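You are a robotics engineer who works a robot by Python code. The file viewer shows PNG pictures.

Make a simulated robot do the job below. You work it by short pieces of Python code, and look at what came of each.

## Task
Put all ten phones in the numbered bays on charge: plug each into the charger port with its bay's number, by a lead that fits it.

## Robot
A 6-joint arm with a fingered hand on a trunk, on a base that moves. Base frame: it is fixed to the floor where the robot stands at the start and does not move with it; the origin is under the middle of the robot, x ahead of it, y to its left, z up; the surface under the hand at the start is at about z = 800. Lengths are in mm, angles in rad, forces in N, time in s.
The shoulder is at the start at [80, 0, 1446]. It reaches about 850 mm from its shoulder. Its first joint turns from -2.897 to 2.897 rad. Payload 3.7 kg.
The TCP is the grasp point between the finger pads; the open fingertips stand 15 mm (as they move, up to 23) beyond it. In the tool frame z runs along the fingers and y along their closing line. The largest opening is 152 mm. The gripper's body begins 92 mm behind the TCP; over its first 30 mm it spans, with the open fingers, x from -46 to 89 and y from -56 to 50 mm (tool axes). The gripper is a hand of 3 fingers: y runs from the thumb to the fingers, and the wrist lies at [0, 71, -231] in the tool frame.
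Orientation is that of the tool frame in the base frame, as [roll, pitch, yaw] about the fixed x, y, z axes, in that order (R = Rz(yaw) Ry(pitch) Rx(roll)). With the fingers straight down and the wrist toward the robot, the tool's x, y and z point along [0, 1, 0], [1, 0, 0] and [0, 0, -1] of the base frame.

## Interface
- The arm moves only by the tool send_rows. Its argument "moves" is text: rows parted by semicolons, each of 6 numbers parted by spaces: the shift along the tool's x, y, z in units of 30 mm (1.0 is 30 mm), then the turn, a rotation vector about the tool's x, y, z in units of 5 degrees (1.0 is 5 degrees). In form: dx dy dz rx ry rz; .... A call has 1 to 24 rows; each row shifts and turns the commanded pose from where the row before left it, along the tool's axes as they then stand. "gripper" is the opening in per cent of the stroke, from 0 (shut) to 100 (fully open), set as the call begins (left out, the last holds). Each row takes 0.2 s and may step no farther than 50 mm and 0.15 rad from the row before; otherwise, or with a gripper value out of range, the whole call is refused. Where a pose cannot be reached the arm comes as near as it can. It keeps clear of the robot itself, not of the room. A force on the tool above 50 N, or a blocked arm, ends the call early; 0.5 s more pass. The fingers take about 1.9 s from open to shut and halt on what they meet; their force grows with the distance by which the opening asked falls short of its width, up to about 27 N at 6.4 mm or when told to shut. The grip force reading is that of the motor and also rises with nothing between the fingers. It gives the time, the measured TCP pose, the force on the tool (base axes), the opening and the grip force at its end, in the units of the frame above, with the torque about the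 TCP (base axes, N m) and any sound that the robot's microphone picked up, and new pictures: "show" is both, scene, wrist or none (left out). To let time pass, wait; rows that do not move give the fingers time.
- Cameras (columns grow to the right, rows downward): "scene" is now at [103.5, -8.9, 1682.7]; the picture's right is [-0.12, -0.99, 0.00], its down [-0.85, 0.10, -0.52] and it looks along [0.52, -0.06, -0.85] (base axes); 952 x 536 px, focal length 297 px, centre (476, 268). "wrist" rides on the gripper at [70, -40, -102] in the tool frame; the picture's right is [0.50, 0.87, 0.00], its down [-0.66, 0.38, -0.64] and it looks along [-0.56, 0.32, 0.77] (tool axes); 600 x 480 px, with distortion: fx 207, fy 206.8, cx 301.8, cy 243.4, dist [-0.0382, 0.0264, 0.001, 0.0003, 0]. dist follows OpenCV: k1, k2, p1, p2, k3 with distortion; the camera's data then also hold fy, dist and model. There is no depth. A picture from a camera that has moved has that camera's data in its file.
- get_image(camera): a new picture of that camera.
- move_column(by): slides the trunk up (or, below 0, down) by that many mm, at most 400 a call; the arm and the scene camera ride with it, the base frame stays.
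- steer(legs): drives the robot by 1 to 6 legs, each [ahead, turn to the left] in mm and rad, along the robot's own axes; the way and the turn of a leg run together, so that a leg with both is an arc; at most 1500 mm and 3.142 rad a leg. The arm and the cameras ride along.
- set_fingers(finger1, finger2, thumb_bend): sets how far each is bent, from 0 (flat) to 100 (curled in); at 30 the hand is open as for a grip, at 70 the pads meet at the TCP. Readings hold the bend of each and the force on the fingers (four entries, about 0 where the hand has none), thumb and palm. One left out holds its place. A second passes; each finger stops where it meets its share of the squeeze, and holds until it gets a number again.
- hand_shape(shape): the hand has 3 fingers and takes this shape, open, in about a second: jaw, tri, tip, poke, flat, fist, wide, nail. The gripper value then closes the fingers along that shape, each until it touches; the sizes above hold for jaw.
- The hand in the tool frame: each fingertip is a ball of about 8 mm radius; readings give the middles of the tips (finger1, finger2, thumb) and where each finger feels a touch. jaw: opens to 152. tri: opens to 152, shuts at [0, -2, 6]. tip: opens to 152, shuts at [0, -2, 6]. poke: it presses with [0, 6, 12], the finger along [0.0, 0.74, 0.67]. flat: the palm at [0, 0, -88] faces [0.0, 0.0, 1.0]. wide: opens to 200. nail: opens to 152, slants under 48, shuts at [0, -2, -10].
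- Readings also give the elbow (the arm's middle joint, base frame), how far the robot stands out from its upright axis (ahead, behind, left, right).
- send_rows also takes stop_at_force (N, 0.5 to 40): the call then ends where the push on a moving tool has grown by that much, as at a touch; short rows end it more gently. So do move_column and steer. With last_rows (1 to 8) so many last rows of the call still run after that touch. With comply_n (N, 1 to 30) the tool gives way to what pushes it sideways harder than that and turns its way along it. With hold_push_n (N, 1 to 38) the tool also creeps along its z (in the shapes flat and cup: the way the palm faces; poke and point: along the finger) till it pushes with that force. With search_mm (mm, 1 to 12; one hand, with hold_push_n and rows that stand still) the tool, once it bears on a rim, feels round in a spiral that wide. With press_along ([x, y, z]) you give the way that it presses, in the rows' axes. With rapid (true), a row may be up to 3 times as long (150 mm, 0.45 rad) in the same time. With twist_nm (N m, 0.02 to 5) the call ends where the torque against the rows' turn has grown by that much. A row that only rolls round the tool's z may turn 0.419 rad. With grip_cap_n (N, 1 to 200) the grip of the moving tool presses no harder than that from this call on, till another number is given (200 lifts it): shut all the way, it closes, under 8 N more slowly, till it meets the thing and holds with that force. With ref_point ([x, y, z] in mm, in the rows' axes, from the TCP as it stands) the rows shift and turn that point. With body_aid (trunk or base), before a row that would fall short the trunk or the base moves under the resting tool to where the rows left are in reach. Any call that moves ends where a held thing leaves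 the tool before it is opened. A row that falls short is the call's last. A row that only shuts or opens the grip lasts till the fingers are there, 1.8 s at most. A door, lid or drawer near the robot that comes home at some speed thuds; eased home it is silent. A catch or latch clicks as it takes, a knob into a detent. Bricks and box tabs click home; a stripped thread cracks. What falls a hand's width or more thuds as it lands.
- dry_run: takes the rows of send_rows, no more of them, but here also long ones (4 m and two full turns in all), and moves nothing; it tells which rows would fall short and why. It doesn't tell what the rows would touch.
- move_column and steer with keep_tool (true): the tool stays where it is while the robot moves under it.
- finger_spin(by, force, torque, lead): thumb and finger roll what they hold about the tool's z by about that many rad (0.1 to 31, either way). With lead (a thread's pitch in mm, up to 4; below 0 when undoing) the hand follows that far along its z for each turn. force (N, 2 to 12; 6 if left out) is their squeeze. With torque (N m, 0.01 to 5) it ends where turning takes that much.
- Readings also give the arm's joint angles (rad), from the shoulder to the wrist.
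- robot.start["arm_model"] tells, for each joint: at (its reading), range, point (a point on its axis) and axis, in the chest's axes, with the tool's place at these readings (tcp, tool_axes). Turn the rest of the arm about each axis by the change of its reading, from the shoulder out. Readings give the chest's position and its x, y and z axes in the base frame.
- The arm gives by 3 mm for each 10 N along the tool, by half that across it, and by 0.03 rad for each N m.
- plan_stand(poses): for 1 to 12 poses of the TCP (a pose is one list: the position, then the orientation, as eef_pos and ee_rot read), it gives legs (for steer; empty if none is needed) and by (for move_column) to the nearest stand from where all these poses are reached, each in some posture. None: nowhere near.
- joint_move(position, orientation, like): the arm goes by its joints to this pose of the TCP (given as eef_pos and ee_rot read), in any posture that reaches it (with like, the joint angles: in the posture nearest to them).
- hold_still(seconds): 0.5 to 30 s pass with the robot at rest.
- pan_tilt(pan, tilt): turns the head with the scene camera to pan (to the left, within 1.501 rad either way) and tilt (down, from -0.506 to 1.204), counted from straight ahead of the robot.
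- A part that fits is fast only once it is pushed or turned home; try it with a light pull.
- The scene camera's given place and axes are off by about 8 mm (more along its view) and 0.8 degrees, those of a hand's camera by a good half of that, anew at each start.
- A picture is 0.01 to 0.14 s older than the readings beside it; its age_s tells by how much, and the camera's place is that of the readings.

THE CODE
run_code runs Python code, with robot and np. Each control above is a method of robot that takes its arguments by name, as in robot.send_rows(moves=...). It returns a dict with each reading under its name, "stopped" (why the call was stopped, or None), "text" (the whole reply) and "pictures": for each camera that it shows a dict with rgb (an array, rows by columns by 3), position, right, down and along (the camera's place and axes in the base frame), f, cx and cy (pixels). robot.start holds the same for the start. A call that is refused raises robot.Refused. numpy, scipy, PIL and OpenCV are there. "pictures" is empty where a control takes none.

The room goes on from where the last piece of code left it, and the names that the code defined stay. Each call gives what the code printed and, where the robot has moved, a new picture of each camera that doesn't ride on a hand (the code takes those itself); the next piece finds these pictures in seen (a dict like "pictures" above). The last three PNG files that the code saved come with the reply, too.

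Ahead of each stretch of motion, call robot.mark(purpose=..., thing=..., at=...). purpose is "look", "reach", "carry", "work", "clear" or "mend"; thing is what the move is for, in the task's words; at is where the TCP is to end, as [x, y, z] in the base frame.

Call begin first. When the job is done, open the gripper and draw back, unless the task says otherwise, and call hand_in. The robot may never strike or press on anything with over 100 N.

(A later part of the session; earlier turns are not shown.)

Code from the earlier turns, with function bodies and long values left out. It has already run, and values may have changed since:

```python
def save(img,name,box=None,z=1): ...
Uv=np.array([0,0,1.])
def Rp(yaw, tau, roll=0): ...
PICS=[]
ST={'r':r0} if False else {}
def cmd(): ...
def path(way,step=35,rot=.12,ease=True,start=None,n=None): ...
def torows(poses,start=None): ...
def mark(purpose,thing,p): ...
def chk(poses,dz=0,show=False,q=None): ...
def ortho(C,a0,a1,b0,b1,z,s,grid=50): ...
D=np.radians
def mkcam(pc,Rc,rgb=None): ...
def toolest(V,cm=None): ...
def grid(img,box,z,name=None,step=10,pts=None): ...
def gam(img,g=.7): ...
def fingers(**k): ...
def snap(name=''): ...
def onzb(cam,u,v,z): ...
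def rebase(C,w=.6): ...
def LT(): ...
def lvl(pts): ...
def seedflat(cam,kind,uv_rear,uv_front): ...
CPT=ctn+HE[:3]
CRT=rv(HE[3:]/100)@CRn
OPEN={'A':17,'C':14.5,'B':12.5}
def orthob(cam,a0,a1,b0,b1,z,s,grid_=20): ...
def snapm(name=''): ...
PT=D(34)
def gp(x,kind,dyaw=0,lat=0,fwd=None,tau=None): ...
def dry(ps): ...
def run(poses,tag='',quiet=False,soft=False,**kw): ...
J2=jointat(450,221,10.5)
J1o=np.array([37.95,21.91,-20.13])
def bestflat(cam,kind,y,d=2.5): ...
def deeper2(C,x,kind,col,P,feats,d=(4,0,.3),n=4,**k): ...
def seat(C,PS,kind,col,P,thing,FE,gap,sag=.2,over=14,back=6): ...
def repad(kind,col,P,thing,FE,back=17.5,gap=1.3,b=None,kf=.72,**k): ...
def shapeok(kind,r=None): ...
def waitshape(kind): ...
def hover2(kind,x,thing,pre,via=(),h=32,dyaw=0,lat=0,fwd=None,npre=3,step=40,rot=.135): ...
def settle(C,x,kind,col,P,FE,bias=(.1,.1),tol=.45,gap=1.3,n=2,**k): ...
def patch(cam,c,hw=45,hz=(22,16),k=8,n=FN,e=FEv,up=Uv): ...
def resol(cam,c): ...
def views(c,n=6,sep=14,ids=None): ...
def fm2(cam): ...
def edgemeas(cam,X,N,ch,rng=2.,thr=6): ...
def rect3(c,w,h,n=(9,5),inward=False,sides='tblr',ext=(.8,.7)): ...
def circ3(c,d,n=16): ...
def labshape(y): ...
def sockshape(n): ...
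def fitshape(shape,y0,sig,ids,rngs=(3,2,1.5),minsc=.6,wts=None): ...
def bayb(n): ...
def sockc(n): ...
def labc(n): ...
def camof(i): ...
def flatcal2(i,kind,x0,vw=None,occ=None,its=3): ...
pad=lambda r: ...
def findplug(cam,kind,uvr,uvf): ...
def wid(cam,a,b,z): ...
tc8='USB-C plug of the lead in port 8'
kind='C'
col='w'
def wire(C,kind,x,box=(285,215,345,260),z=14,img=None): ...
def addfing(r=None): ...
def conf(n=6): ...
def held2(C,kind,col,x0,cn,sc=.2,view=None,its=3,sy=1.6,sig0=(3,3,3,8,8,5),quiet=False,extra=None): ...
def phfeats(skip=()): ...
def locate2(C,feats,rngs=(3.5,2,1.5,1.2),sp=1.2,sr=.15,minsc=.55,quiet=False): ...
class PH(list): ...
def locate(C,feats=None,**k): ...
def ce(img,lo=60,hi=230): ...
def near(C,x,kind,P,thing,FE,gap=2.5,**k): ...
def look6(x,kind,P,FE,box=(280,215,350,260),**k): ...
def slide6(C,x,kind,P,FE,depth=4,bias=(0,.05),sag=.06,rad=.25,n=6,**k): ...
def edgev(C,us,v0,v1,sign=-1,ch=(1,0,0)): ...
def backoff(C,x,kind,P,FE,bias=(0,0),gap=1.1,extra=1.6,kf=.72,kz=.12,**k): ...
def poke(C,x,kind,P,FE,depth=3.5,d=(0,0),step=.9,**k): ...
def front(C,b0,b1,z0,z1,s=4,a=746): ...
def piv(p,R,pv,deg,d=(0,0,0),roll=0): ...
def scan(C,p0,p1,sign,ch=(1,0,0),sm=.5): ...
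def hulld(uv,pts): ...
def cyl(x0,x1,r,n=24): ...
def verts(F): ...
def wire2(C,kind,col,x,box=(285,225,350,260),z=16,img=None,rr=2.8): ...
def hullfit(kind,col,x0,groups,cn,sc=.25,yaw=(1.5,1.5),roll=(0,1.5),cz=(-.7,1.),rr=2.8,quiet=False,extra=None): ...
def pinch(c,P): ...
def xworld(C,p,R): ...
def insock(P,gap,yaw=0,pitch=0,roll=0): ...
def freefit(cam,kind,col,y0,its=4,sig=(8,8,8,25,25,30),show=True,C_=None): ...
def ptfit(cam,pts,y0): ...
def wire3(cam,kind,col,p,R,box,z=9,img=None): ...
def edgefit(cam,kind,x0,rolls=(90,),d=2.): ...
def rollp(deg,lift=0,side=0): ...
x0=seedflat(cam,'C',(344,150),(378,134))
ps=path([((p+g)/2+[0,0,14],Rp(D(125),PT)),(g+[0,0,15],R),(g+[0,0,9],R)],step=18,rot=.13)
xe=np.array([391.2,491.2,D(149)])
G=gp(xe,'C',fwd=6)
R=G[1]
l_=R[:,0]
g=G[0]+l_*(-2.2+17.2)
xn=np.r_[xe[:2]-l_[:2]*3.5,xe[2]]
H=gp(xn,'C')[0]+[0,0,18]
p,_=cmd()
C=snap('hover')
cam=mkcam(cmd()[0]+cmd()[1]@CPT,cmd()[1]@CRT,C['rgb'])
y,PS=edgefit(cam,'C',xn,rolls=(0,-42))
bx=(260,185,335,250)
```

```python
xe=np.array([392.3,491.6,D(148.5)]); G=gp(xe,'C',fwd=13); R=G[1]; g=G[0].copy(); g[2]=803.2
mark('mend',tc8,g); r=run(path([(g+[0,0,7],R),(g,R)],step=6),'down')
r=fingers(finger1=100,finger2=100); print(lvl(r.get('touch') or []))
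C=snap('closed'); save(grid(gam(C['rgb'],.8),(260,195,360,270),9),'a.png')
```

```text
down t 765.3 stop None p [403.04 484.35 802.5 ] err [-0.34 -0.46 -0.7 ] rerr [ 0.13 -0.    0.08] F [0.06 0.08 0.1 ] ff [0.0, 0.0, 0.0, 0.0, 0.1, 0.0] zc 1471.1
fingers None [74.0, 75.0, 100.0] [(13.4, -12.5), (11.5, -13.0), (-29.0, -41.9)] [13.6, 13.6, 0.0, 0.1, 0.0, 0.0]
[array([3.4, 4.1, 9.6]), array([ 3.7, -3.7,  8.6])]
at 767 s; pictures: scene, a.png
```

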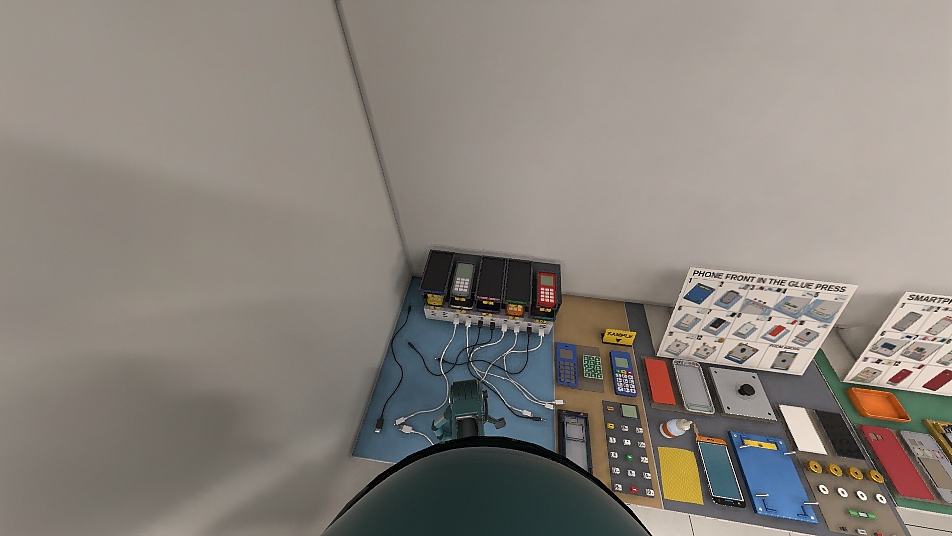

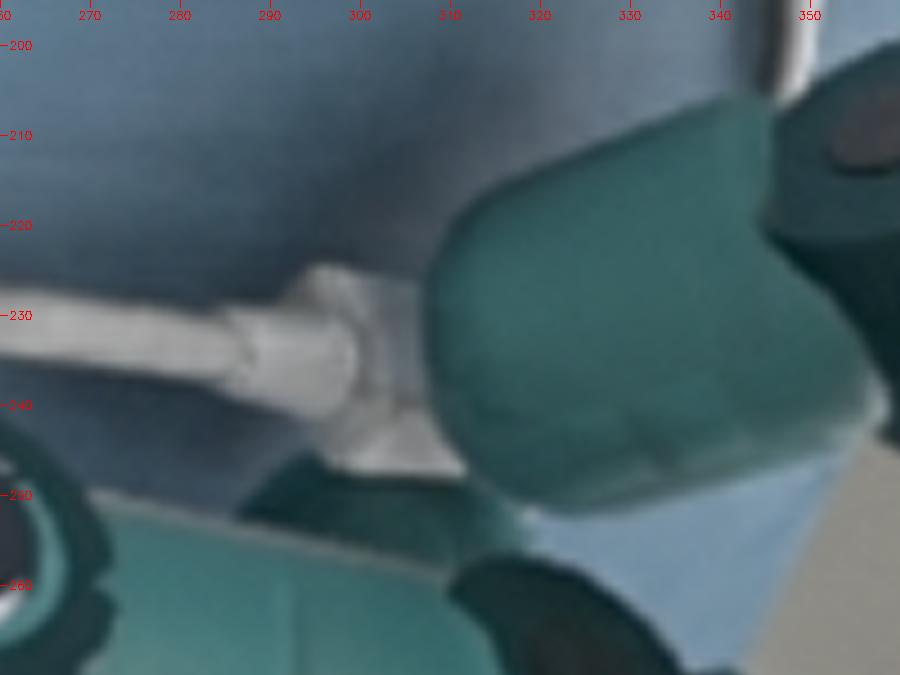

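```python
ct=LT()@np.array([3.5,0,9.]); p,R=cmd(); c0=p+R@ct
def cpose(c,yaw,tau,roll): R=Rp(D(yaw),D(tau),D(roll)); return np.array(c,float)-R@ct,R
E=cpose((478,478,830),108,26,-41)
pts={'camera':CPT,'corner':np.array([89,-56,-92.]),'J1':J1o,'J2':J2,'thumbJ1':np.array([0,-45,-20.])}
print({k:round((E[0]+E[1]@v)[2],1) for k,v in pts.items()})
ps=path([cpose(c0+[4,0,22],146,33,-4),cpose((445,484,850),125,29,-28),cpose((474,479,842),110,26,-41),E],step=20,rot=.13); print(len(ps),chk(ps)[:2])
mark('mend',tc8,E[0]); r=run(ps,'untwist',stop_at_force=6) if 0 else run(ps,'untwist'); print(lvl(r.get('touch') or []))
C=snap('lean'); save(gam(C['rgb'],.8),'b.png',z=2)
```

```text
{'camera': np.float64(836.8), 'corner': np.float64(808.9), 'J1': np.float64(819.4), 'J2': np.float64(831.7), 'thumbJ1': np.float64(822.1)}
11 (np.float64(0.244), np.float64(0.0))
{'out of reach, approached as far as the arm can': "row 6 (row 6: the arm would meet the robot's body; short by 7.0 mm and 0.087 rad)"}
untwist t 768.9 stop None p [439.9  482.66 838.2 ] err [0. 0. 0.] rerr [0. 0. 0.] F [ 0.36 -0.03  0.7 ] ff [12.5, 12.5, 0.1, 0.0, 0.0, 0.0] zc 1471.1
Traceback (most recent call last):
  File "code410", line 7, in <module>
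    mark('mend',tc8,E[0]); r=run(ps,'untwist',stop_at_force=6) if 0 else run(ps,'untwist'); print(lvl(r.get('touch') or []))
                                                                         ~~~^^^^^^^^^^^^^^
  File "code197", line 15, in run
    if short or not ('stop_at_force' in kw or soft): raise Short(r['stopped'] or 'short')
                                                     ^^^^^^^^^^^^^^^^^^^^^^^^^^^^^^^^^^^^
Short: short
at 769 s; pictures: scene
```

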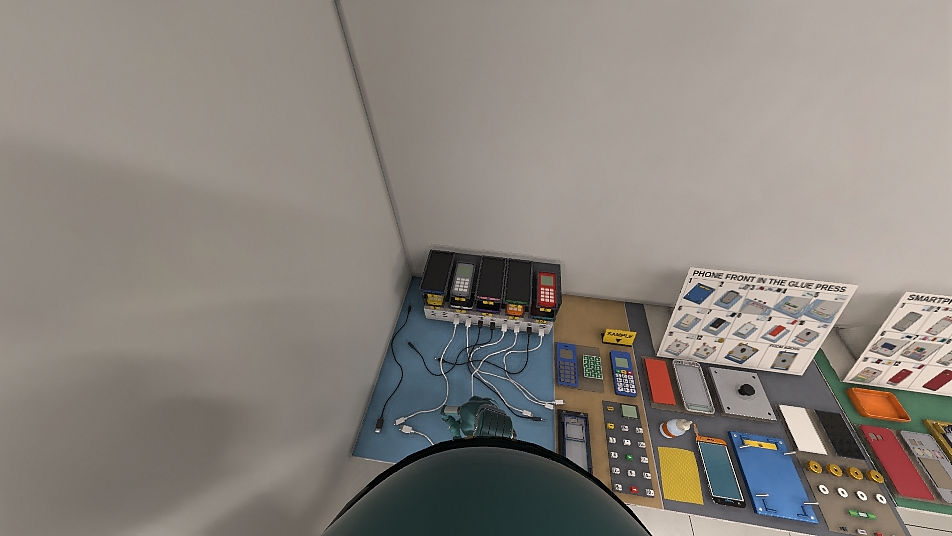

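```python
print(lvl(ST['r'].get('touch') or []))
for c,yw in (((515,455,830),75),((520,445,830),55),((505,470,830),90)):
    E=cpose(c,yw,26,-41); ps=path([cpose(((c[0]+445)/2+10,(c[1]+484)/2,848),(yw+125)/2-5,28,-26),cpose(np.array(c)+[0,0,12],yw+2,26,-40),E],step=20,rot=.13)
    print(c,yw,len(ps),chk(ps)[:2]); print(dry(ps))
```

```text
[array([1.3, 4.3, 8.9]), array([ 2. , -2.5,  9.3])]
(515, 455, 830) 75 11 (np.float64(0.263), np.float64(0.0))
would fall short: row 1, 2, 3, 4, 5, 6, 7, 8, 9, 10, 11 (row 1: the arm would meet the robot's body; short by 4.0 mm and 0.035 rad; the last pose is in reach with the trunk moved by -50.0 mm; with body_aid the robot looks for a place from which the rows are in reach)
fingertips at the last pose, as now bent (base frame): [[667.0, -120.0, 828.0], [672.0, -134.0, 840.0], [669.0, -102.0, 861.0]]
{'stopped': None, 'text': "would fall short: row 1, 2, 3, 4, 5, 6, 7, 8, 9, 10, 11 (row 1: the arm would meet the robot's body; short by 4.0 mm and 0.035 rad; the last pose is in reach with the trunk moved by -50.0 mm; with body_aid the robot looks for a place from which the rows are in reach)\nfingertips at the last pose, as now bent (base frame): [[667.0, -120.0, 828.0], [672.0, -134.0, 840.0], [669.0, -102.0, 861.0]]", 'would fall short': "row 1, 2, 3, 4, 5, 6, 7, 8, 9, 10, 11 (row 1: the arm would meet the robot's body; short by 4.0 mm and 0.035 rad; the last pose is in reach with the trunk moved by -50.0 mm; with body_aid the robot looks for a place from which the rows are in reach)", 'fingertips at the last pose, as now bent (base frame)': [[667.0, -120.0, 828.0], [672.0, -134.0, 840.0], [669.0, -102.0, 861.0]], 'pictures': {}}
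(520, 445, 830) 55 13 (np.float64(0.252), np.float64(0.0))
would fall short: row 1, 2, 3, 4, 5, 6, 7, 8, 9, 10, 11, 12, 13 (row 1: the arm would meet the robot's body; short by 4.0 mm and 0.052 rad; another posture of the arm reaches the last pose; with body_aid the robot looks for a place from which the rows are in reach)
fingertips at the last pose, as now bent (base frame): [[666.0, -128.0, 828.0], [666.0, -142.0, 840.0], [674.0, -111.0, 861.0]]
{'stopped': None, 'text': "would fall short: row 1, 2, 3, 4, 5, 6, 7, 8, 9, 10, 11, 12, 13 (row 1: the arm would meet the robot's body; short by 4.0 mm and 0.052 rad; another posture of the arm reaches the last pose; with body_aid the robot looks for a place from which the rows are in reach)\nfingertips at the last pose, as now bent (base frame): [[666.0, -128.0, 828.0], [666.0, -142.0, 840.0], [674.0, -111.0, 861.0]]", 'would fall short': "row 1, 2, 3, 4, 5, 6, 7, 8, 9, 10, 11, 12, 13 (row 1: the arm would meet the robot's body; short by 4.0 mm and 0.052 rad; another posture of the arm reaches the last pose; with body_aid the robot looks for a place from which the rows are in reach)", 'fingertips at the last pose, as now bent (base frame)': [[666.0, -128.0, 828.0], [666.0, -142.0, 840.0], [674.0, -111.0, 861.0]], 'pictures': {}}
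(505, 470, 830) 90 9 (np.float64(0.268), np.float64(0.0))
would fall short: row 2, 3, 4, 5, 6, 7, 8, 9 (row 2: the arm would meet the robot's body; short by 11.0 mm and 0.105 rad; no clear posture reaches the last pose from here; it does with the base 100.0 mm ahead and 0.0 to the left; it does with the tool turned by [-0.122, 0.157, -0.175] rad about the base axes; with body_aid the robot looks for a place from which the rows are in reach)
fingertips at
{'stopped': None, 'text': "would fall short: row 2, 3, 4, 5, 6, 7, 8, 9 (row 2: the arm would meet the robot's body; short by 11.0 mm and 0.105 rad; no clear posture reaches the last pose from here; it does with the base 100.0 mm ahead and 0.0 to the left; it does with the tool turned by [-0.122, 0.157, -0.175] rad about the base axes; with body_aid the robot looks for a place from which the rows are in reach)\nfingertips at the last pose, as now bent (base frame): [[671.0, -106.0, 827.0], [679.0, -118.0, 840.0], [668.0, -88.0, 861.0]]", 'would fall short': "row 2, 3, 4, 5, 6, 7, 8, 9 (row 2: the arm would meet the robot's body; short by 11.0 mm and 0.105 rad; no clear posture reaches the last pose from here; it does with the base 100.0 mm ahead and 0.0 to the left; it does with the tool turned by [-0.122, 0.157, -0.175] rad about the base axes; with body_aid the robot looks for a place from which the rows are in reach)", 'fingertips at the last pose, as now bent (base frame)': [[671.0, -106.0, 827.0], [679.0, -118.0, 840.0], [668.0, -88.0, 861.0]], 'pictures': {}}
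at 769 s; pictures: scene
```

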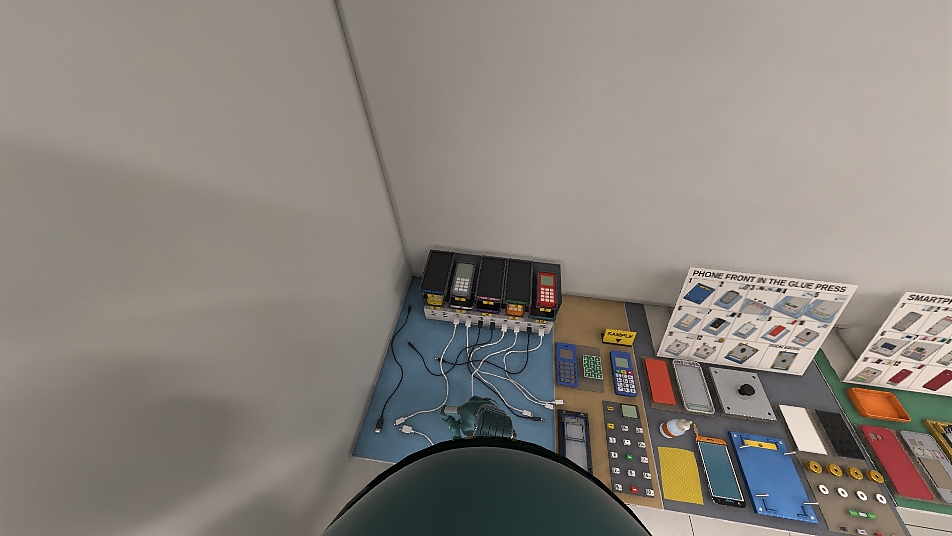

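```python
def dry(ps,quiet=False):
    d=robot.dry_run(moves=';'.join(torows(ps[:24]))); s=d.get('would fall short')
    if not quiet: print('dry:',(s or 'ok')[:260])
    return not s
p,R=cmd(); print(p+R@ct)
for c,yw in (((450,475,830),150),((450,475,830),165)):
    E=cpose(c,yw,26,-41); ps=path([cpose((450,480,848),140,30,-24),cpose(np.array(c)+[0,0,10],yw-2,26,-39),E],step=20,rot=.13)
    print(c,yw,len(ps),chk(ps)[:2])
    if dry(ps): break
```

```text
[434.95 483.24 846.47]
(450, 475, 830) 150 6 (np.float64(0.11), np.float64(0.0))
dry: row 5, 6 (row 5: joint 6 at its end (1 is at the shoulder); short by 6.0 mm and 0.087 rad; another posture of the arm reaches the last pose; with body_aid the robot looks for a place from which the rows are in reach)
(450, 475, 830) 165 7 (np.float64(0.0), np.float64(0.026))
dry: row 5, 6, 7 (row 5: joint 6 at its end (1 is at the shoulder); short by 3.0 mm and 0.122 rad; another posture of the arm reaches the last pose; with body_aid the robot looks for a place from which the rows are in reach)
at 769 s; pictures: scene
```

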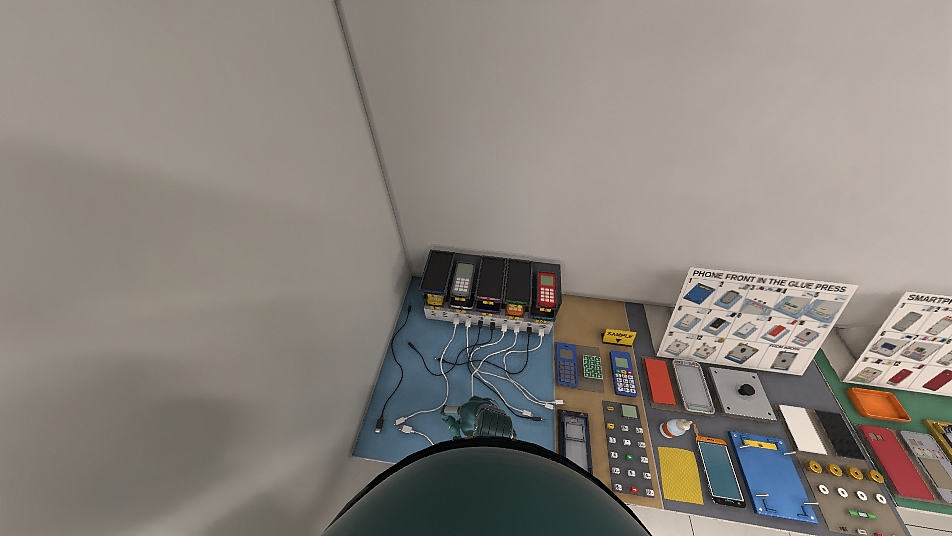

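```python
ok=[]
for rl in (-38,-33,-28):
  for yw in (115,125,135,145):
    for tau in (20,28,36):
      for c in ((470,478),(450,480)):
        zc=803+max(14,-min((Rp(0,D(tau),D(rl))@(v-ct))[2] for v in (np.array([89,-56,-92.]),J1o*[1,1,1]+[3,0,6]))+8)
        E=cpose(c+(zc,),yw,tau,rl); ps=path([cpose((c[0]-4,c[1]+1,846),(yw+128)/2,29,-21),E],step=20,rot=.13)
        if dry(ps,True): ok.append((rl,yw,tau,c,round(zc)))
  if ok: break
print(ok)
```

```text
[(-38, 115, 36, (470, 478), 840), (-38, 125, 28, (470, 478), 829), (-38, 125, 36, (470, 478), 840), (-38, 125, 36, (450, 480), 840), (-38, 135, 20, (470, 478), 826), (-38, 135, 28, (470, 478), 829), (-38, 135, 28, (450, 480), 829), (-38, 135, 36, (470, 478), 840), (-38, 135, 36, (450, 480), 840), (-38, 145, 20, (470, 478), 826), (-38, 145, 20, (450, 480), 826), (-38, 145, 28, (470, 478), 829), (-38, 145, 28, (450, 480), 829), (-38, 145, 36, (470, 478), 840)]
at 769 s; pictures: scene
```

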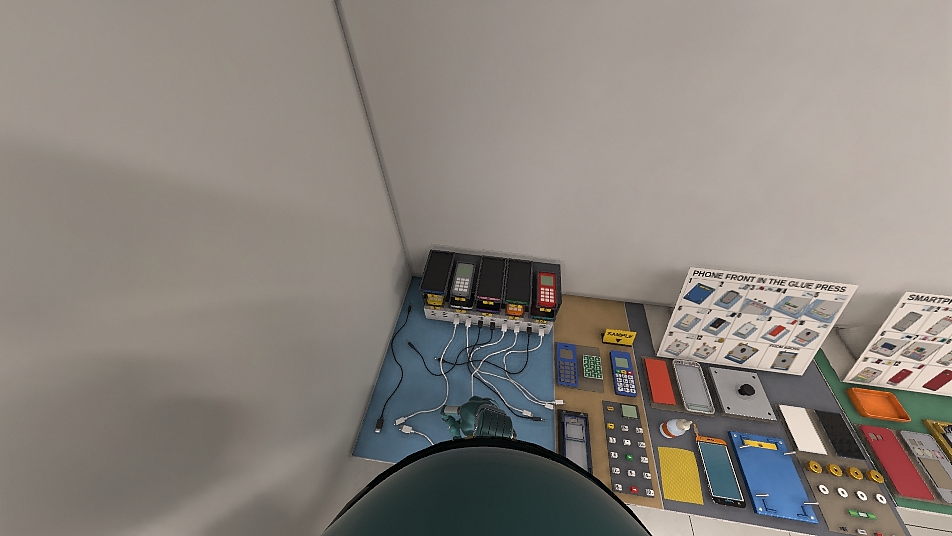

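```python
E=cpose((468,476,828),135,22,-38); ps=path([cpose((462,479,846),131,27,-22),E],step=16,rot=.12); assert dry(ps)
mark('mend',tc8,E[0]); r=run(ps,'untwist'); print(lvl(r.get('touch') or []))
l_=np.array([-np.sin(D(135)),np.cos(D(135)),0]); c=np.array([468,476,828.])
ps=[cpose(c,135,22,-38),cpose(c+l_*1.5+Uv*.5,135,22,-38),cpose(c+l_*5+Uv*2,135,22,-37),cpose(c+l_*9+Uv*5,135,23,-33)]
ps+=path([cpose(c+l_*12+Uv*12,135,28,-16),cpose(c+l_*10+Uv*16,135,34,0)],start=ps[-1],rot=.13,ease=False); ps+=ps[-1:]; assert dry(ps)
mark('clear',tc8,ps[-1][0]); r=run(ps,'let go',gripper=OPEN['C'],grip_cap_n=200); fingers(thumb_bend=100)
C=snap('hover'); save(gam(C['rgb'],.8),'b.png',z=2)
```

```text
dry: ok
untwist t 770.5 stop None p [475.42 476.94 819.8 ] err [ 0.42  0.61 -1.56] rerr [-0.25  0.09  0.13] F [ 0.12 -0.34 -0.3 ] ff [12.5, 12.6, 0.0, 0.0, 0.0, 0.0] zc 1471.1
[array([1.7, 4.5, 9.4]), array([ 1.5, -2.8,  9.2])]
dry: ok
let go t 772.6 stop None p [463.96 468.49 835.2 ] err [1.   1.58 0.42] rerr [-0.56  0.25 -0.01] F [-0.28 -0.04 -0.8 ] ff [0.0, 0.0, 0.0, 0.0, 0.1, 0.1] zc 1472.0
fingers None [70.0, 70.0, 98.0] [(19.4, -10.1), (19.4, -10.2), (-27.0, -37.8)] [0.0, 0.0, 0.1, 0.1, 0.0, 0.1]
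at 774 s; pictures: scene, b.png
```

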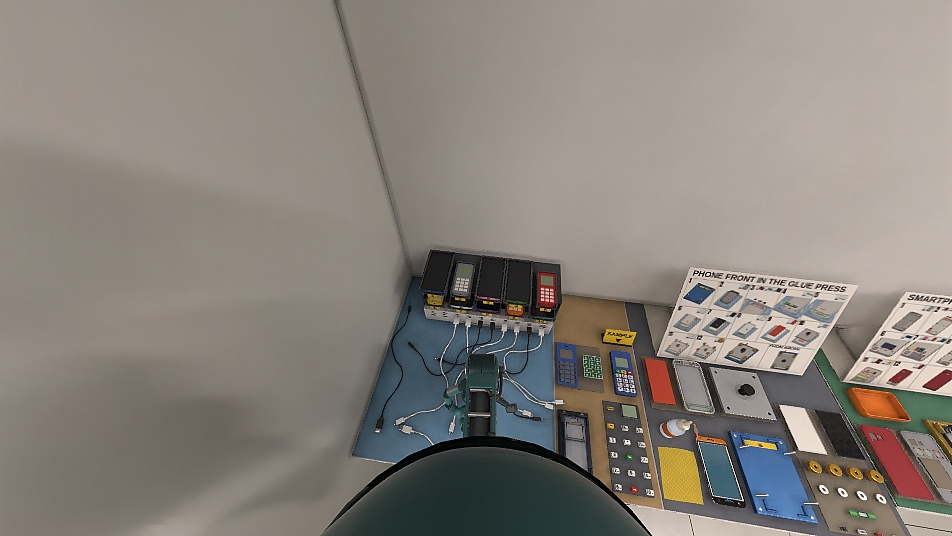

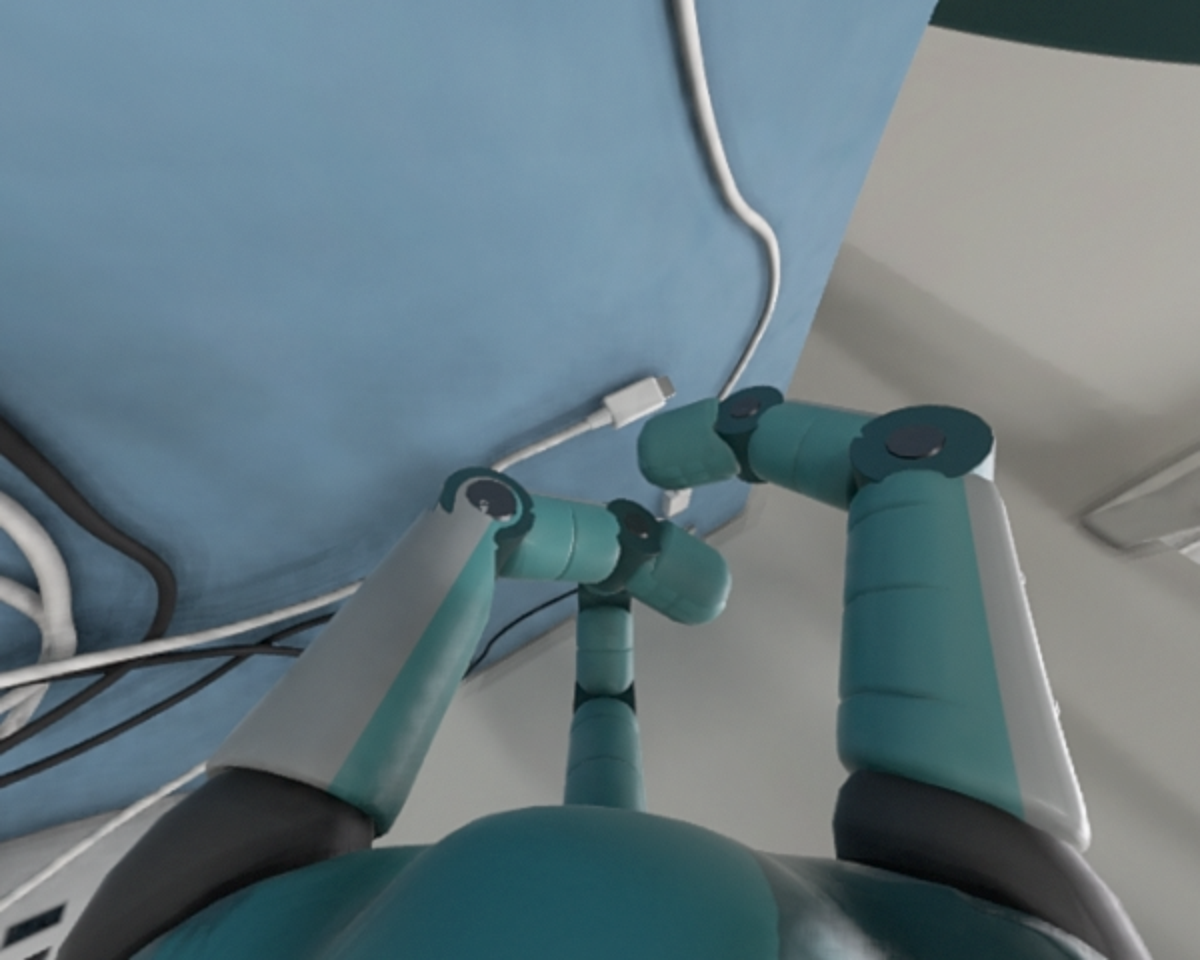

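```python
C=snap('hover'); rebase(C,.7); cam=mkcam(cmd()[0]+cmd()[1]@CPT,cmd()[1]@CRT,C['rgb'])
x0=seedflat(cam,'C',(306,206),(331,195)); print(x0); y,PS=edgefit(cam,'C',x0,rolls=(0,-40,40))
bx=(285,170,355,225); save(np.hstack([wire3(cam,kind,col,*PS,bx,10),grid(gam(C['rgb'],1.2),bx,10)]),'a.png')
```

```text
[426.03 488.86   2.99]
[(np.float64(93.1), [428.4, 487.1, 171.3, 2.1, -57.1]), (np.float64(92.3), [428.4, 487.1, 171.2, 2.2, -56.2]), (np.float64(75.1), [428.6, 485.4, 172.6, -0.1, -30.6])]
at 774 s; pictures: a.png
```

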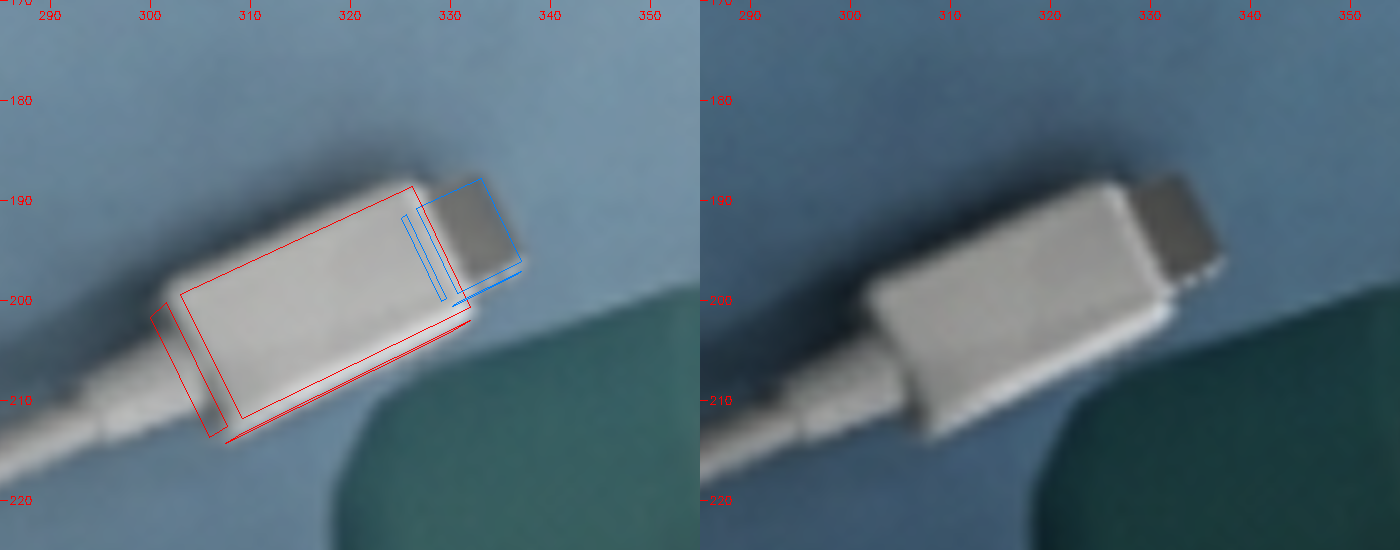

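```python
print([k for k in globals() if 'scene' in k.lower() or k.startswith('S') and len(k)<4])
S0=robot.start['pictures']['scene']; 
a=ortho(S0,330,780,170,740,806,1.3); b=ortho(seen['scene'],330,780,170,740,806,1.3)
c=orthob(cam,330,780,170,740,805,1.3)
old=[c_ for c_ in PICS if c_['name']=='hover'][-4]; T_=toolest(old); d=orthob(mkcam(T_[0]+T_[1]@CPT,T_[1]@CRT,old['rgb']),330,780,170,740,805,1.3)
save(np.vstack([np.hstack([a,b]),np.hstack([c,d])]),'a.png')
```

```text
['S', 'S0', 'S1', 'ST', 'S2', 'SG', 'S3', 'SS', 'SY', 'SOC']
at 774 s; pictures: a.png
```

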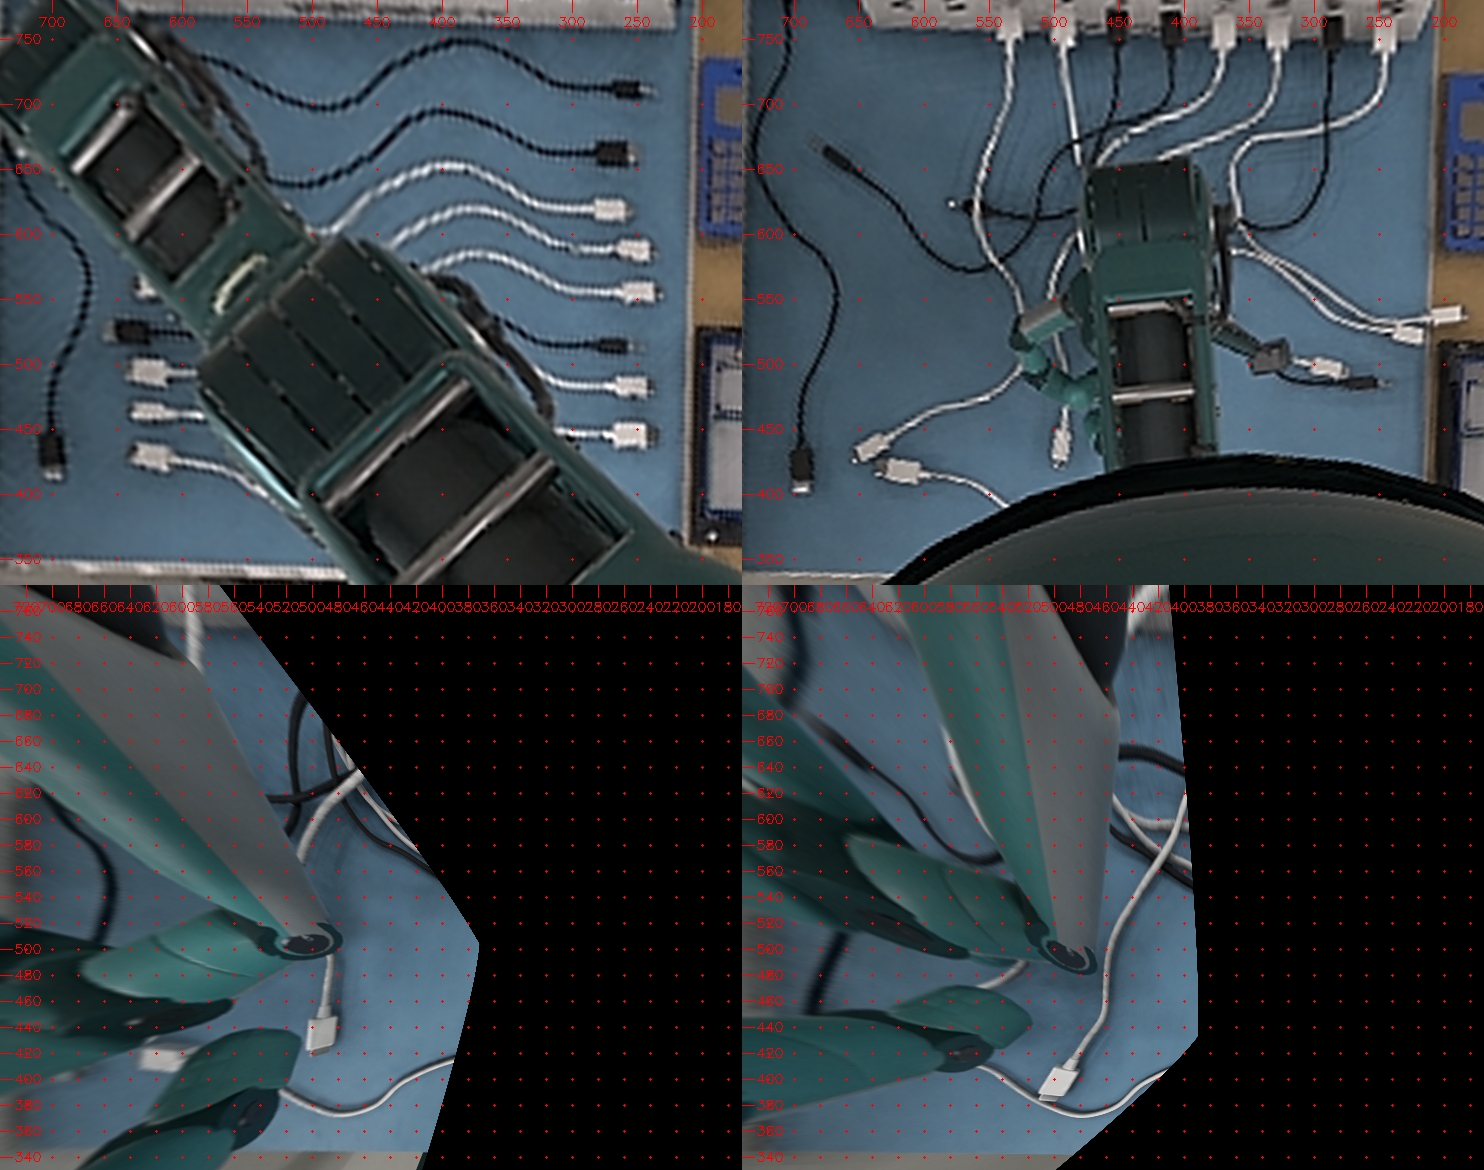

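```python
def dry(ps,quiet=False):
    rows=torows(ps); assert len(rows)<=24,len(rows)
    d=robot.dry_run(moves=';'.join(rows)); s=d.get('would fall short')
    if not quiet: print('dry:',(s or 'ok')[:260])
    return not s
xe=np.array([428.4,487.1,D(171.3)]); G=gp(xe,'C',fwd=13); g=G[0].copy(); g[2]=803.2; c0=g+G[1]@ct; ok=[]
for rl in (-42,-36,-30):
  for yw in (140,150,160,175):
    for tau in (22,30,38):
      for c in ((450,385),(465,410)):
        zc=803+max(14,-min((Rp(0,D(tau),D(rl))@(v-ct))[2] for v in (np.array([89,-56,-92.]),J1o+[3,0,6]))+8)
        E=cpose(c+(zc,),yw,tau,rl); ps=path([(g,G[1]),cpose(c0+[5,-15,60],165,34,-10),cpose((c[0]+5,c[1]+15,905),yw,tau,rl),E],step=40,rot=.14)
        if len(ps)<=24 and dry(ps,True): ok.append((rl,yw,tau,c,round(zc)))
print(ok)
```

```text
[]
at 774 s; pictures: scene
```

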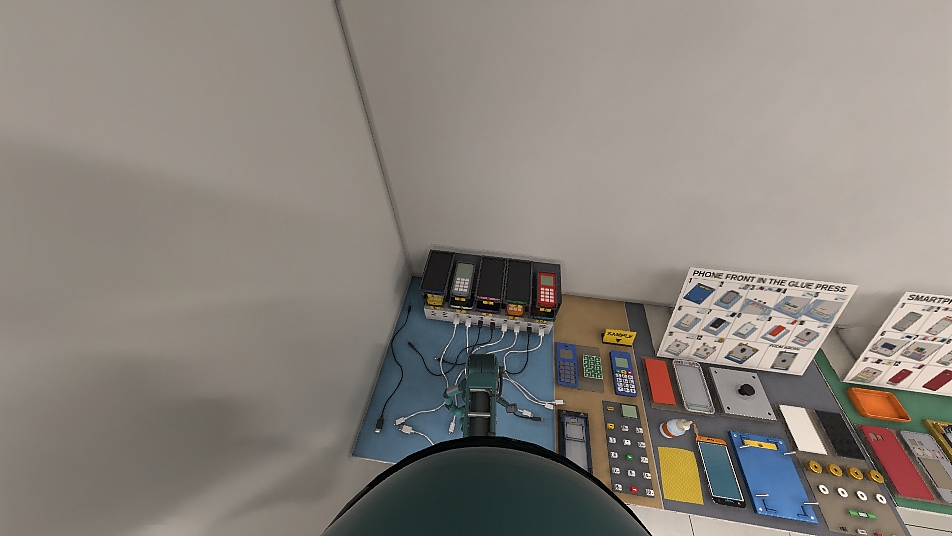

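```python
print([(j['range']) for j in robot.start['arm_model']['joints']] if 'joints' in robot.start['arm_model'] else robot.start['arm_model'])
print(ST['r']['joint angles'])
dry(path([(g,G[1])],step=40,rot=.14))
dry(path([(g,G[1]),cpose(c0+[5,-15,60],165,34,-10)],step=40,rot=.14))
for z in (830,870,905):
    for yw in (140,160):
        ps=path([cpose((455,400,z),yw,28,-36)],step=40,rot=.14); print(z,yw,chk(ps)[2][-1].round(2)); dry(ps)
```

```text
{'at': [0.16284, 0.86673, 0.0, 0.45431, -0.11537, -2.0101, -0.17436], 'range': [[-2.86234, 2.86234], [-1.15192, 2.16421], [0.0, 0.0], [0.03491, 2.56563], [-2.86234, 2.86234], [-2.00713, 0.95993], [-3.00197, 3.00197]], 'point': [[79.9, 0.0, 98.3], [79.9, 0.0, 0.1], [157.0, -12.6, -66.2], [359.1, -45.8, -194.1], [430.6, -57.6, -248.8], [600.7, -85.5, -292.8], [555.7, -85.5, -346.4]], 'axis': [[0.0, 0.0, -1.0], [-0.1621, -0.9868, 0.0], [0.0, 0.0, 0.0], [-0.1621, -0.9868, 0.0], [0.9562, -0.1571, -0.2471], [-0.1329, -0.9848, 0.1115], [-0.6427, 0.0, -0.7661]], 'slides': [False, False, False, False, False, False, False], 'tcp': [530.0, -85.5, -523.3], 'tool_axes': [[0.0, 1.0, 0.0], [1.0, 0.0, 0.0001], [0.0001, 0.0, -1.0]]}
[-0.056, -0.082, 0.0, 1.548, -0.086, -1.4, -2.271]
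dry: ok
dry: ok
830 140 [ 0.29 -0.62  0.    1.97  0.87 -0.7  -2.88]
dry: row 5, 6, 7 (row 5: joint 6 at its end (1 is at the shoulder); short by 6.0 mm and 0.052 rad; another posture of the arm reaches the last pose; with body_aid the robot looks for a place from which the rows are in reach)
830 160 [ 0.19 -0.49  0.    1.85  0.86 -0.85 -3.  ]
dry: row 5, 6, 7 (row 5: joint 6 at its end (1 is at the shoulder); short by 13.0 mm and 0.14 rad; another posture of the arm reaches the last pose; with body_aid the robot looks for a place from which the rows are in reach)
870 140 [ 0.29 -0.66  0.    2.17  0.83 -0.82 -2.78]
dry: row 6, 7 (row 6: joint 6 at its end (1 is at the shoulder); short by 10.0 mm and 0.087 rad; another posture of the arm reaches the last pose; with body_aid the robot looks for a place from which the rows are in reach)
870 160 [ 0.19 -0.54  0.    2.06  0.84 -0.98 -2.97]
dry: row 5, 6, 7 (row 5: joint 6 at its end (1 is at the shoulder); short by 14.0 mm and 0.14 rad; another posture of the arm reaches the last pose; with body_aid the robot looks for a place from which the rows are in reach)
905 140 [ 0.29 -0.69  0.    2.33  0.8  -0.92 -2.7 ]
dry: row 6, 7 (row 6: joint 6 at its end (1 is at the shoulder); short by 11.0 mm and 0.07 rad; the last pose is in reach with the trunk moved by -100.0 mm; with body_aid the robot looks for a place from which the rows are in reach)
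905 160 [ 0.19 -0.56  0.    2.22  0.83 -1.08 -2.89]
dry: row 5, 6, 7 (row 5: joint 6 at its end (1 is at the shoulder); short by 14.0 mm and 0.122 rad; another posture of the arm reaches the last pose; with body_aid the robot looks for a place from which the rows are in reach)
at 774 s; pictures: scene
```

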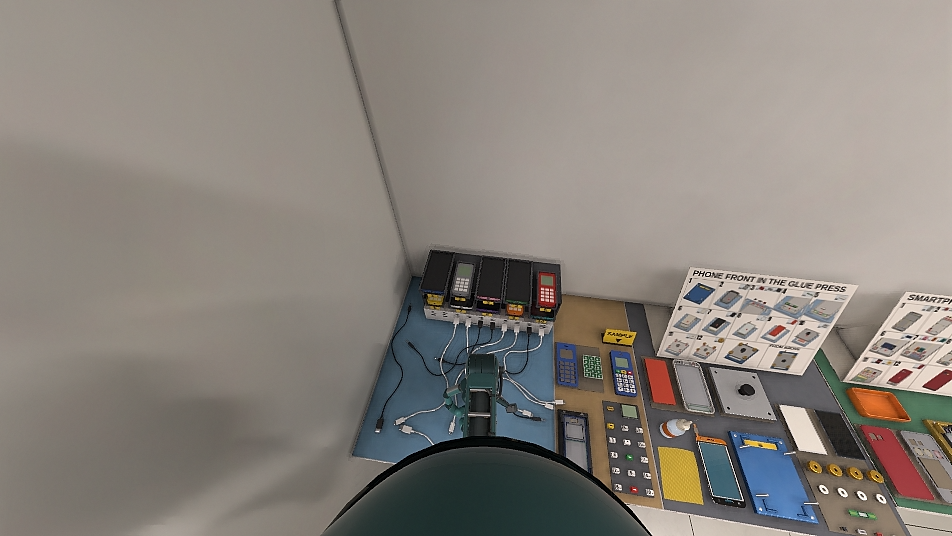

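```python
ok=[]
for rl in (-30,-24,-18,-10):
  for yw in (120,130,140,150):
    for tau in (26,34):
      for c in ((460,385),(475,400)):
        zc=803+max(12,-min((Rp(0,D(tau),D(rl))@(v-ct))[2] for v in (np.array([89,-56,-92.]),J1o+[3,0,6]))+8)
        E=cpose(c+(zc,),yw,tau,rl); ps=path([(g,G[1]),cpose(c0+[5,-15,50],162,34,0),cpose((c[0]-5,c[1]+15,875),yw+4,tau,rl*.7),E],step=40,rot=.14)
        if len(ps)<=24 and dry(ps,True): ok.append((rl,yw,tau,c,round(zc)))
print(ok)
```

```text
[(-30, 120, 26, (460, 385), 820), (-30, 120, 26, (475, 400), 820), (-30, 120, 34, (460, 385), 825), (-30, 120, 34, (475, 400), 825), (-30, 130, 26, (475, 400), 820), (-24, 120, 26, (460, 385), 815), (-24, 120, 26, (475, 400), 815), (-24, 120, 34, (460, 385), 815), (-24, 120, 34, (475, 400), 815), (-24, 130, 26, (460, 385), 815), (-24, 130, 26, (475, 400), 815), (-24, 130, 34, (460, 385), 815), (-24, 130, 34, (475, 400), 815), (-24, 140, 26, (475, 400), 815), (-18, 120, 26, (460, 385), 815), (-18, 120, 26, (475, 400), 815), (-18, 120, 34, (460, 385), 815), (-18, 120, 34, (475, 400), 815), (-18, 130, 26, (460, 385), 815), (-18, 130, 26, (475, 400), 815), (-18, 130, 34, (460, 385), 815), (-18, 130, 34, (475, 400), 815), (-18, 140, 26, (460, 385), 815), (-18, 140, 26, (475, 400), 815), (-18, 140, 34, (460, 385), 815), (-18, 140, 34, (475, 400), 815), (-10, 120, 26, (460, 385), 815), (-10, 120, 26, (475, 400), 815), (-10, 120, 34, (460, 385), 815), (-10, 120, 34, (475, 400), 815), (-10, 130, 26, (460, 385), 815), (-10, 130, 26, (475, 400), 815), (-10, 130, 34, (460, 385), 815), (-10, 130, 34, (475, 400), 815), (-10, 140, 26, (460, 385), 815), (-10, 140, 26, (475, 400), 815), (-10, 140, 34, (460, 385), 815), (-10, 140, 34, (475, 400), 815), (-10, 150, 26, (460, 385), 815), (-10, 150, 26, (475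, 400), 815), (-10, 150, 34, (460, 385), 815), (-10, 150, 34, (475, 400), 815)]
at 774 s; pictures: scene
```

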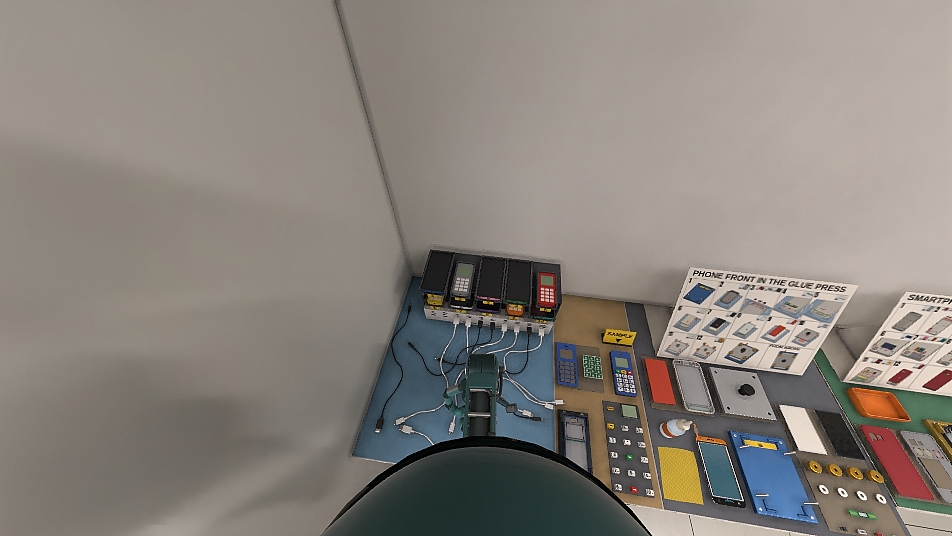

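```python
mark('mend',tc8,g); R=G[1]
r=run(path([(g+[0,0,16],R),(g+[0,0,8],R)],step=16,rot=.14),'over')
C=snap('over'); rebase(C,.6); cam=mkcam(cmd()[0]+cmd()[1]@CPT,cmd()[1]@CRT,C['rgb'])
y,PS=edgefit(cam,'C',xe,rolls=(-55,)); bx=(270,195,345,255); save(wire3(cam,kind,col,*PS,bx,10),'a.png')
assert np.hypot(*(y[:2]-xe[:2]))<6
g=gp(np.r_[y[:2],xe[2]],'C',fwd=13)[0]; g[2]=803.2; r=run(path([(g,R)],step=5),'down')
r=fingers(finger1=100,finger2=100); print(lvl(r.get('touch') or [])); assert min(r['finger forces'][:2])>5
ct=np.mean(r['touch'][:2],0); c0=g+R@ct; c=np.array([470,395,822.]); E=cpose(c,125,26,-30)
ps=path([cpose(c0+[5,-12,50],162,34,0),cpose((462,412,880),132,28,-24),cpose(c+[0,2,25],126,26,-30),E],step=28,rot=.13); assert dry(ps)
mark('mend',tc8,E[0]); r=run(ps,'untwist'); print(lvl(r.get('touch') or []))
C=snap('lean'); save(gam(C['rgb'],.8),'b.png',z=2)
```

```text
over t 775.6 stop None p [441.45 484.5  811.3 ] err [ 0.2  -0.64  0.1 ] rerr [ 0.17  0.33 -0.09] F [ 0.08 -0.06  1.2 ] ff [0.0, 0.0, 0.0, 0.0, 0.0, 0.0] zc 1472.2
[(np.float64(95.1), [427.9, 487.1, 173.9, -0.4, -63.6]), (np.float64(95.0), [427.9, 487.1, 173.8, -0.2, -63.8]), (np.float64(85.7), [427.6, 487.5, 172.7, -0.3, -59.7])]
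down t 776.7 stop None p [440.04 485.46 803.2 ] err [-0.74  0.36  0.  ] rerr [ 0.17  0.33 -0.2 ] F [-0.38  0.17  0.8 ] ff [0.0, 0.1, 0.0, 0.0, 0.1, 0.0] zc 1472.2
fingers None [74.0, 74.0, 100.0] [(12.7, -13.0), (12.7, -11.5), (-29.8, -40.1)] [14.6, 14.6, 0.0, 0.0, 0.1, 0.0]
[array([4.4, 3.7, 7.3]), array([ 3.8, -3.8,  7.8])]
dry: ok
untwist t 780.2 stop None p [475.95 393.25 814.9 ] err [ 0.38 -0.05 -0.8 ] rerr [ 0.07 -0.12  0.3 ] F [ 1.54  0.2  -0.5 ] ff [15.3, 15.1, 0.0, 0.1, 0.0, 0.0] zc 1472.2
[array([4.7, 4.6, 8.9]), array([ 2.9, -3.2,  8.1])]
at 780 s; pictures: scene, a.png, b.png
```

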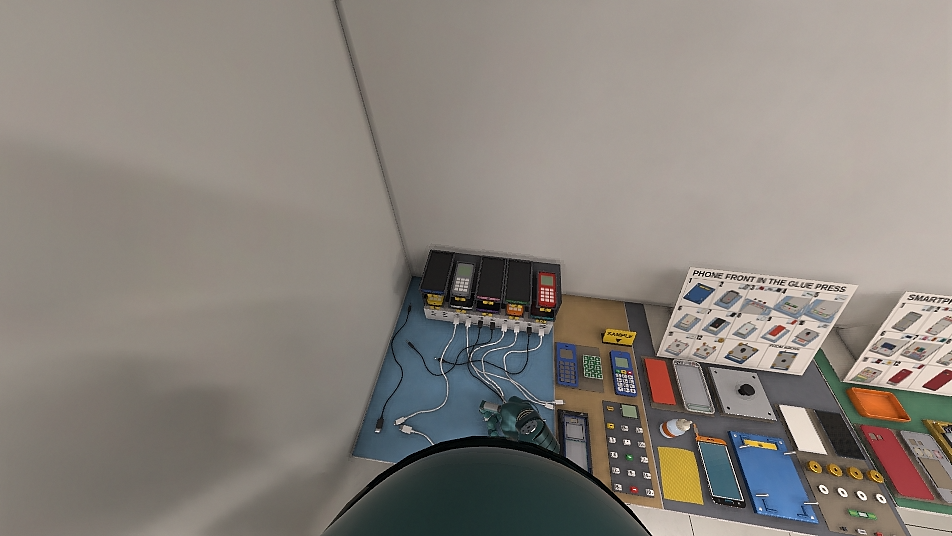

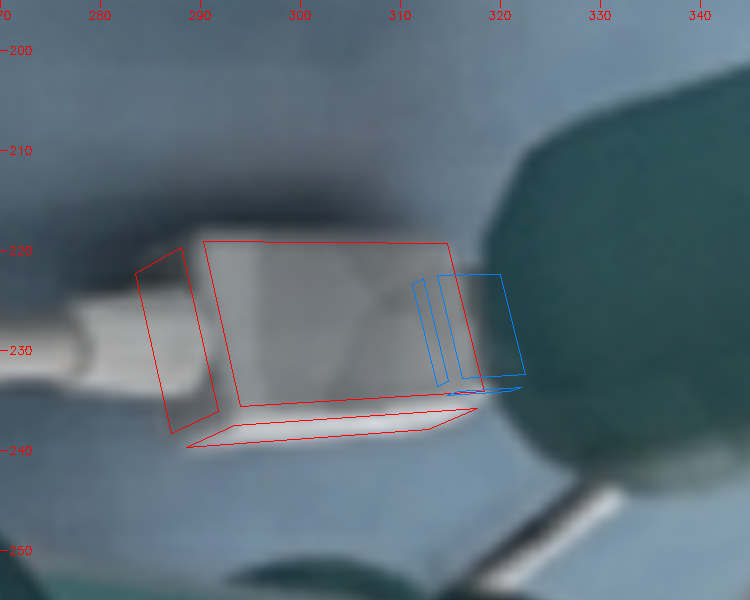

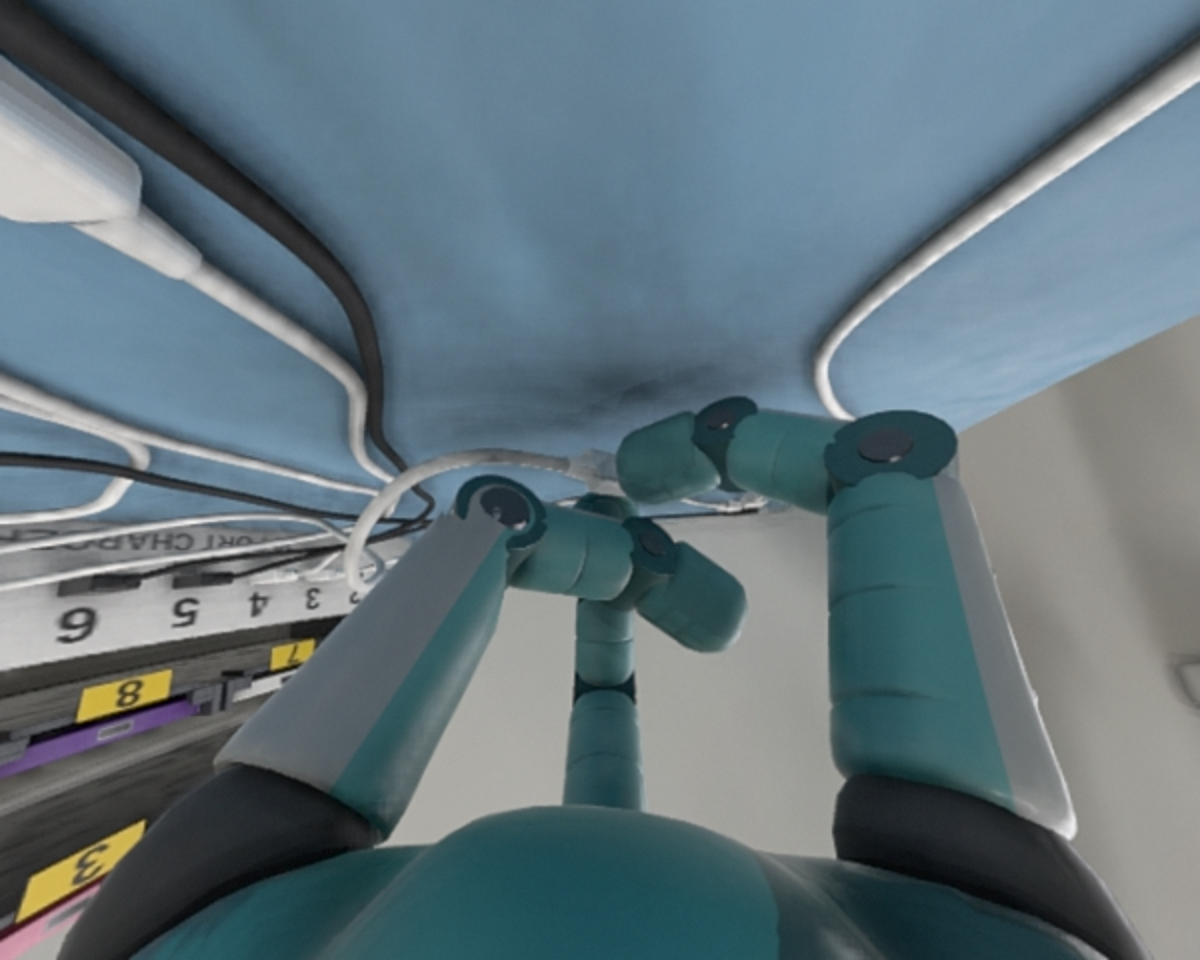

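```python
S=robot.get_image(camera='scene')['pictures']['scene']
save(ortho(S,400,780,220,580,815,2.6),'a.png'); C=snap('lean'); save(grid(gam(C['rgb'],.8),(120,200,330,320),6),'b.png')
```

```text
at 780 s; pictures: a.png, b.png
```

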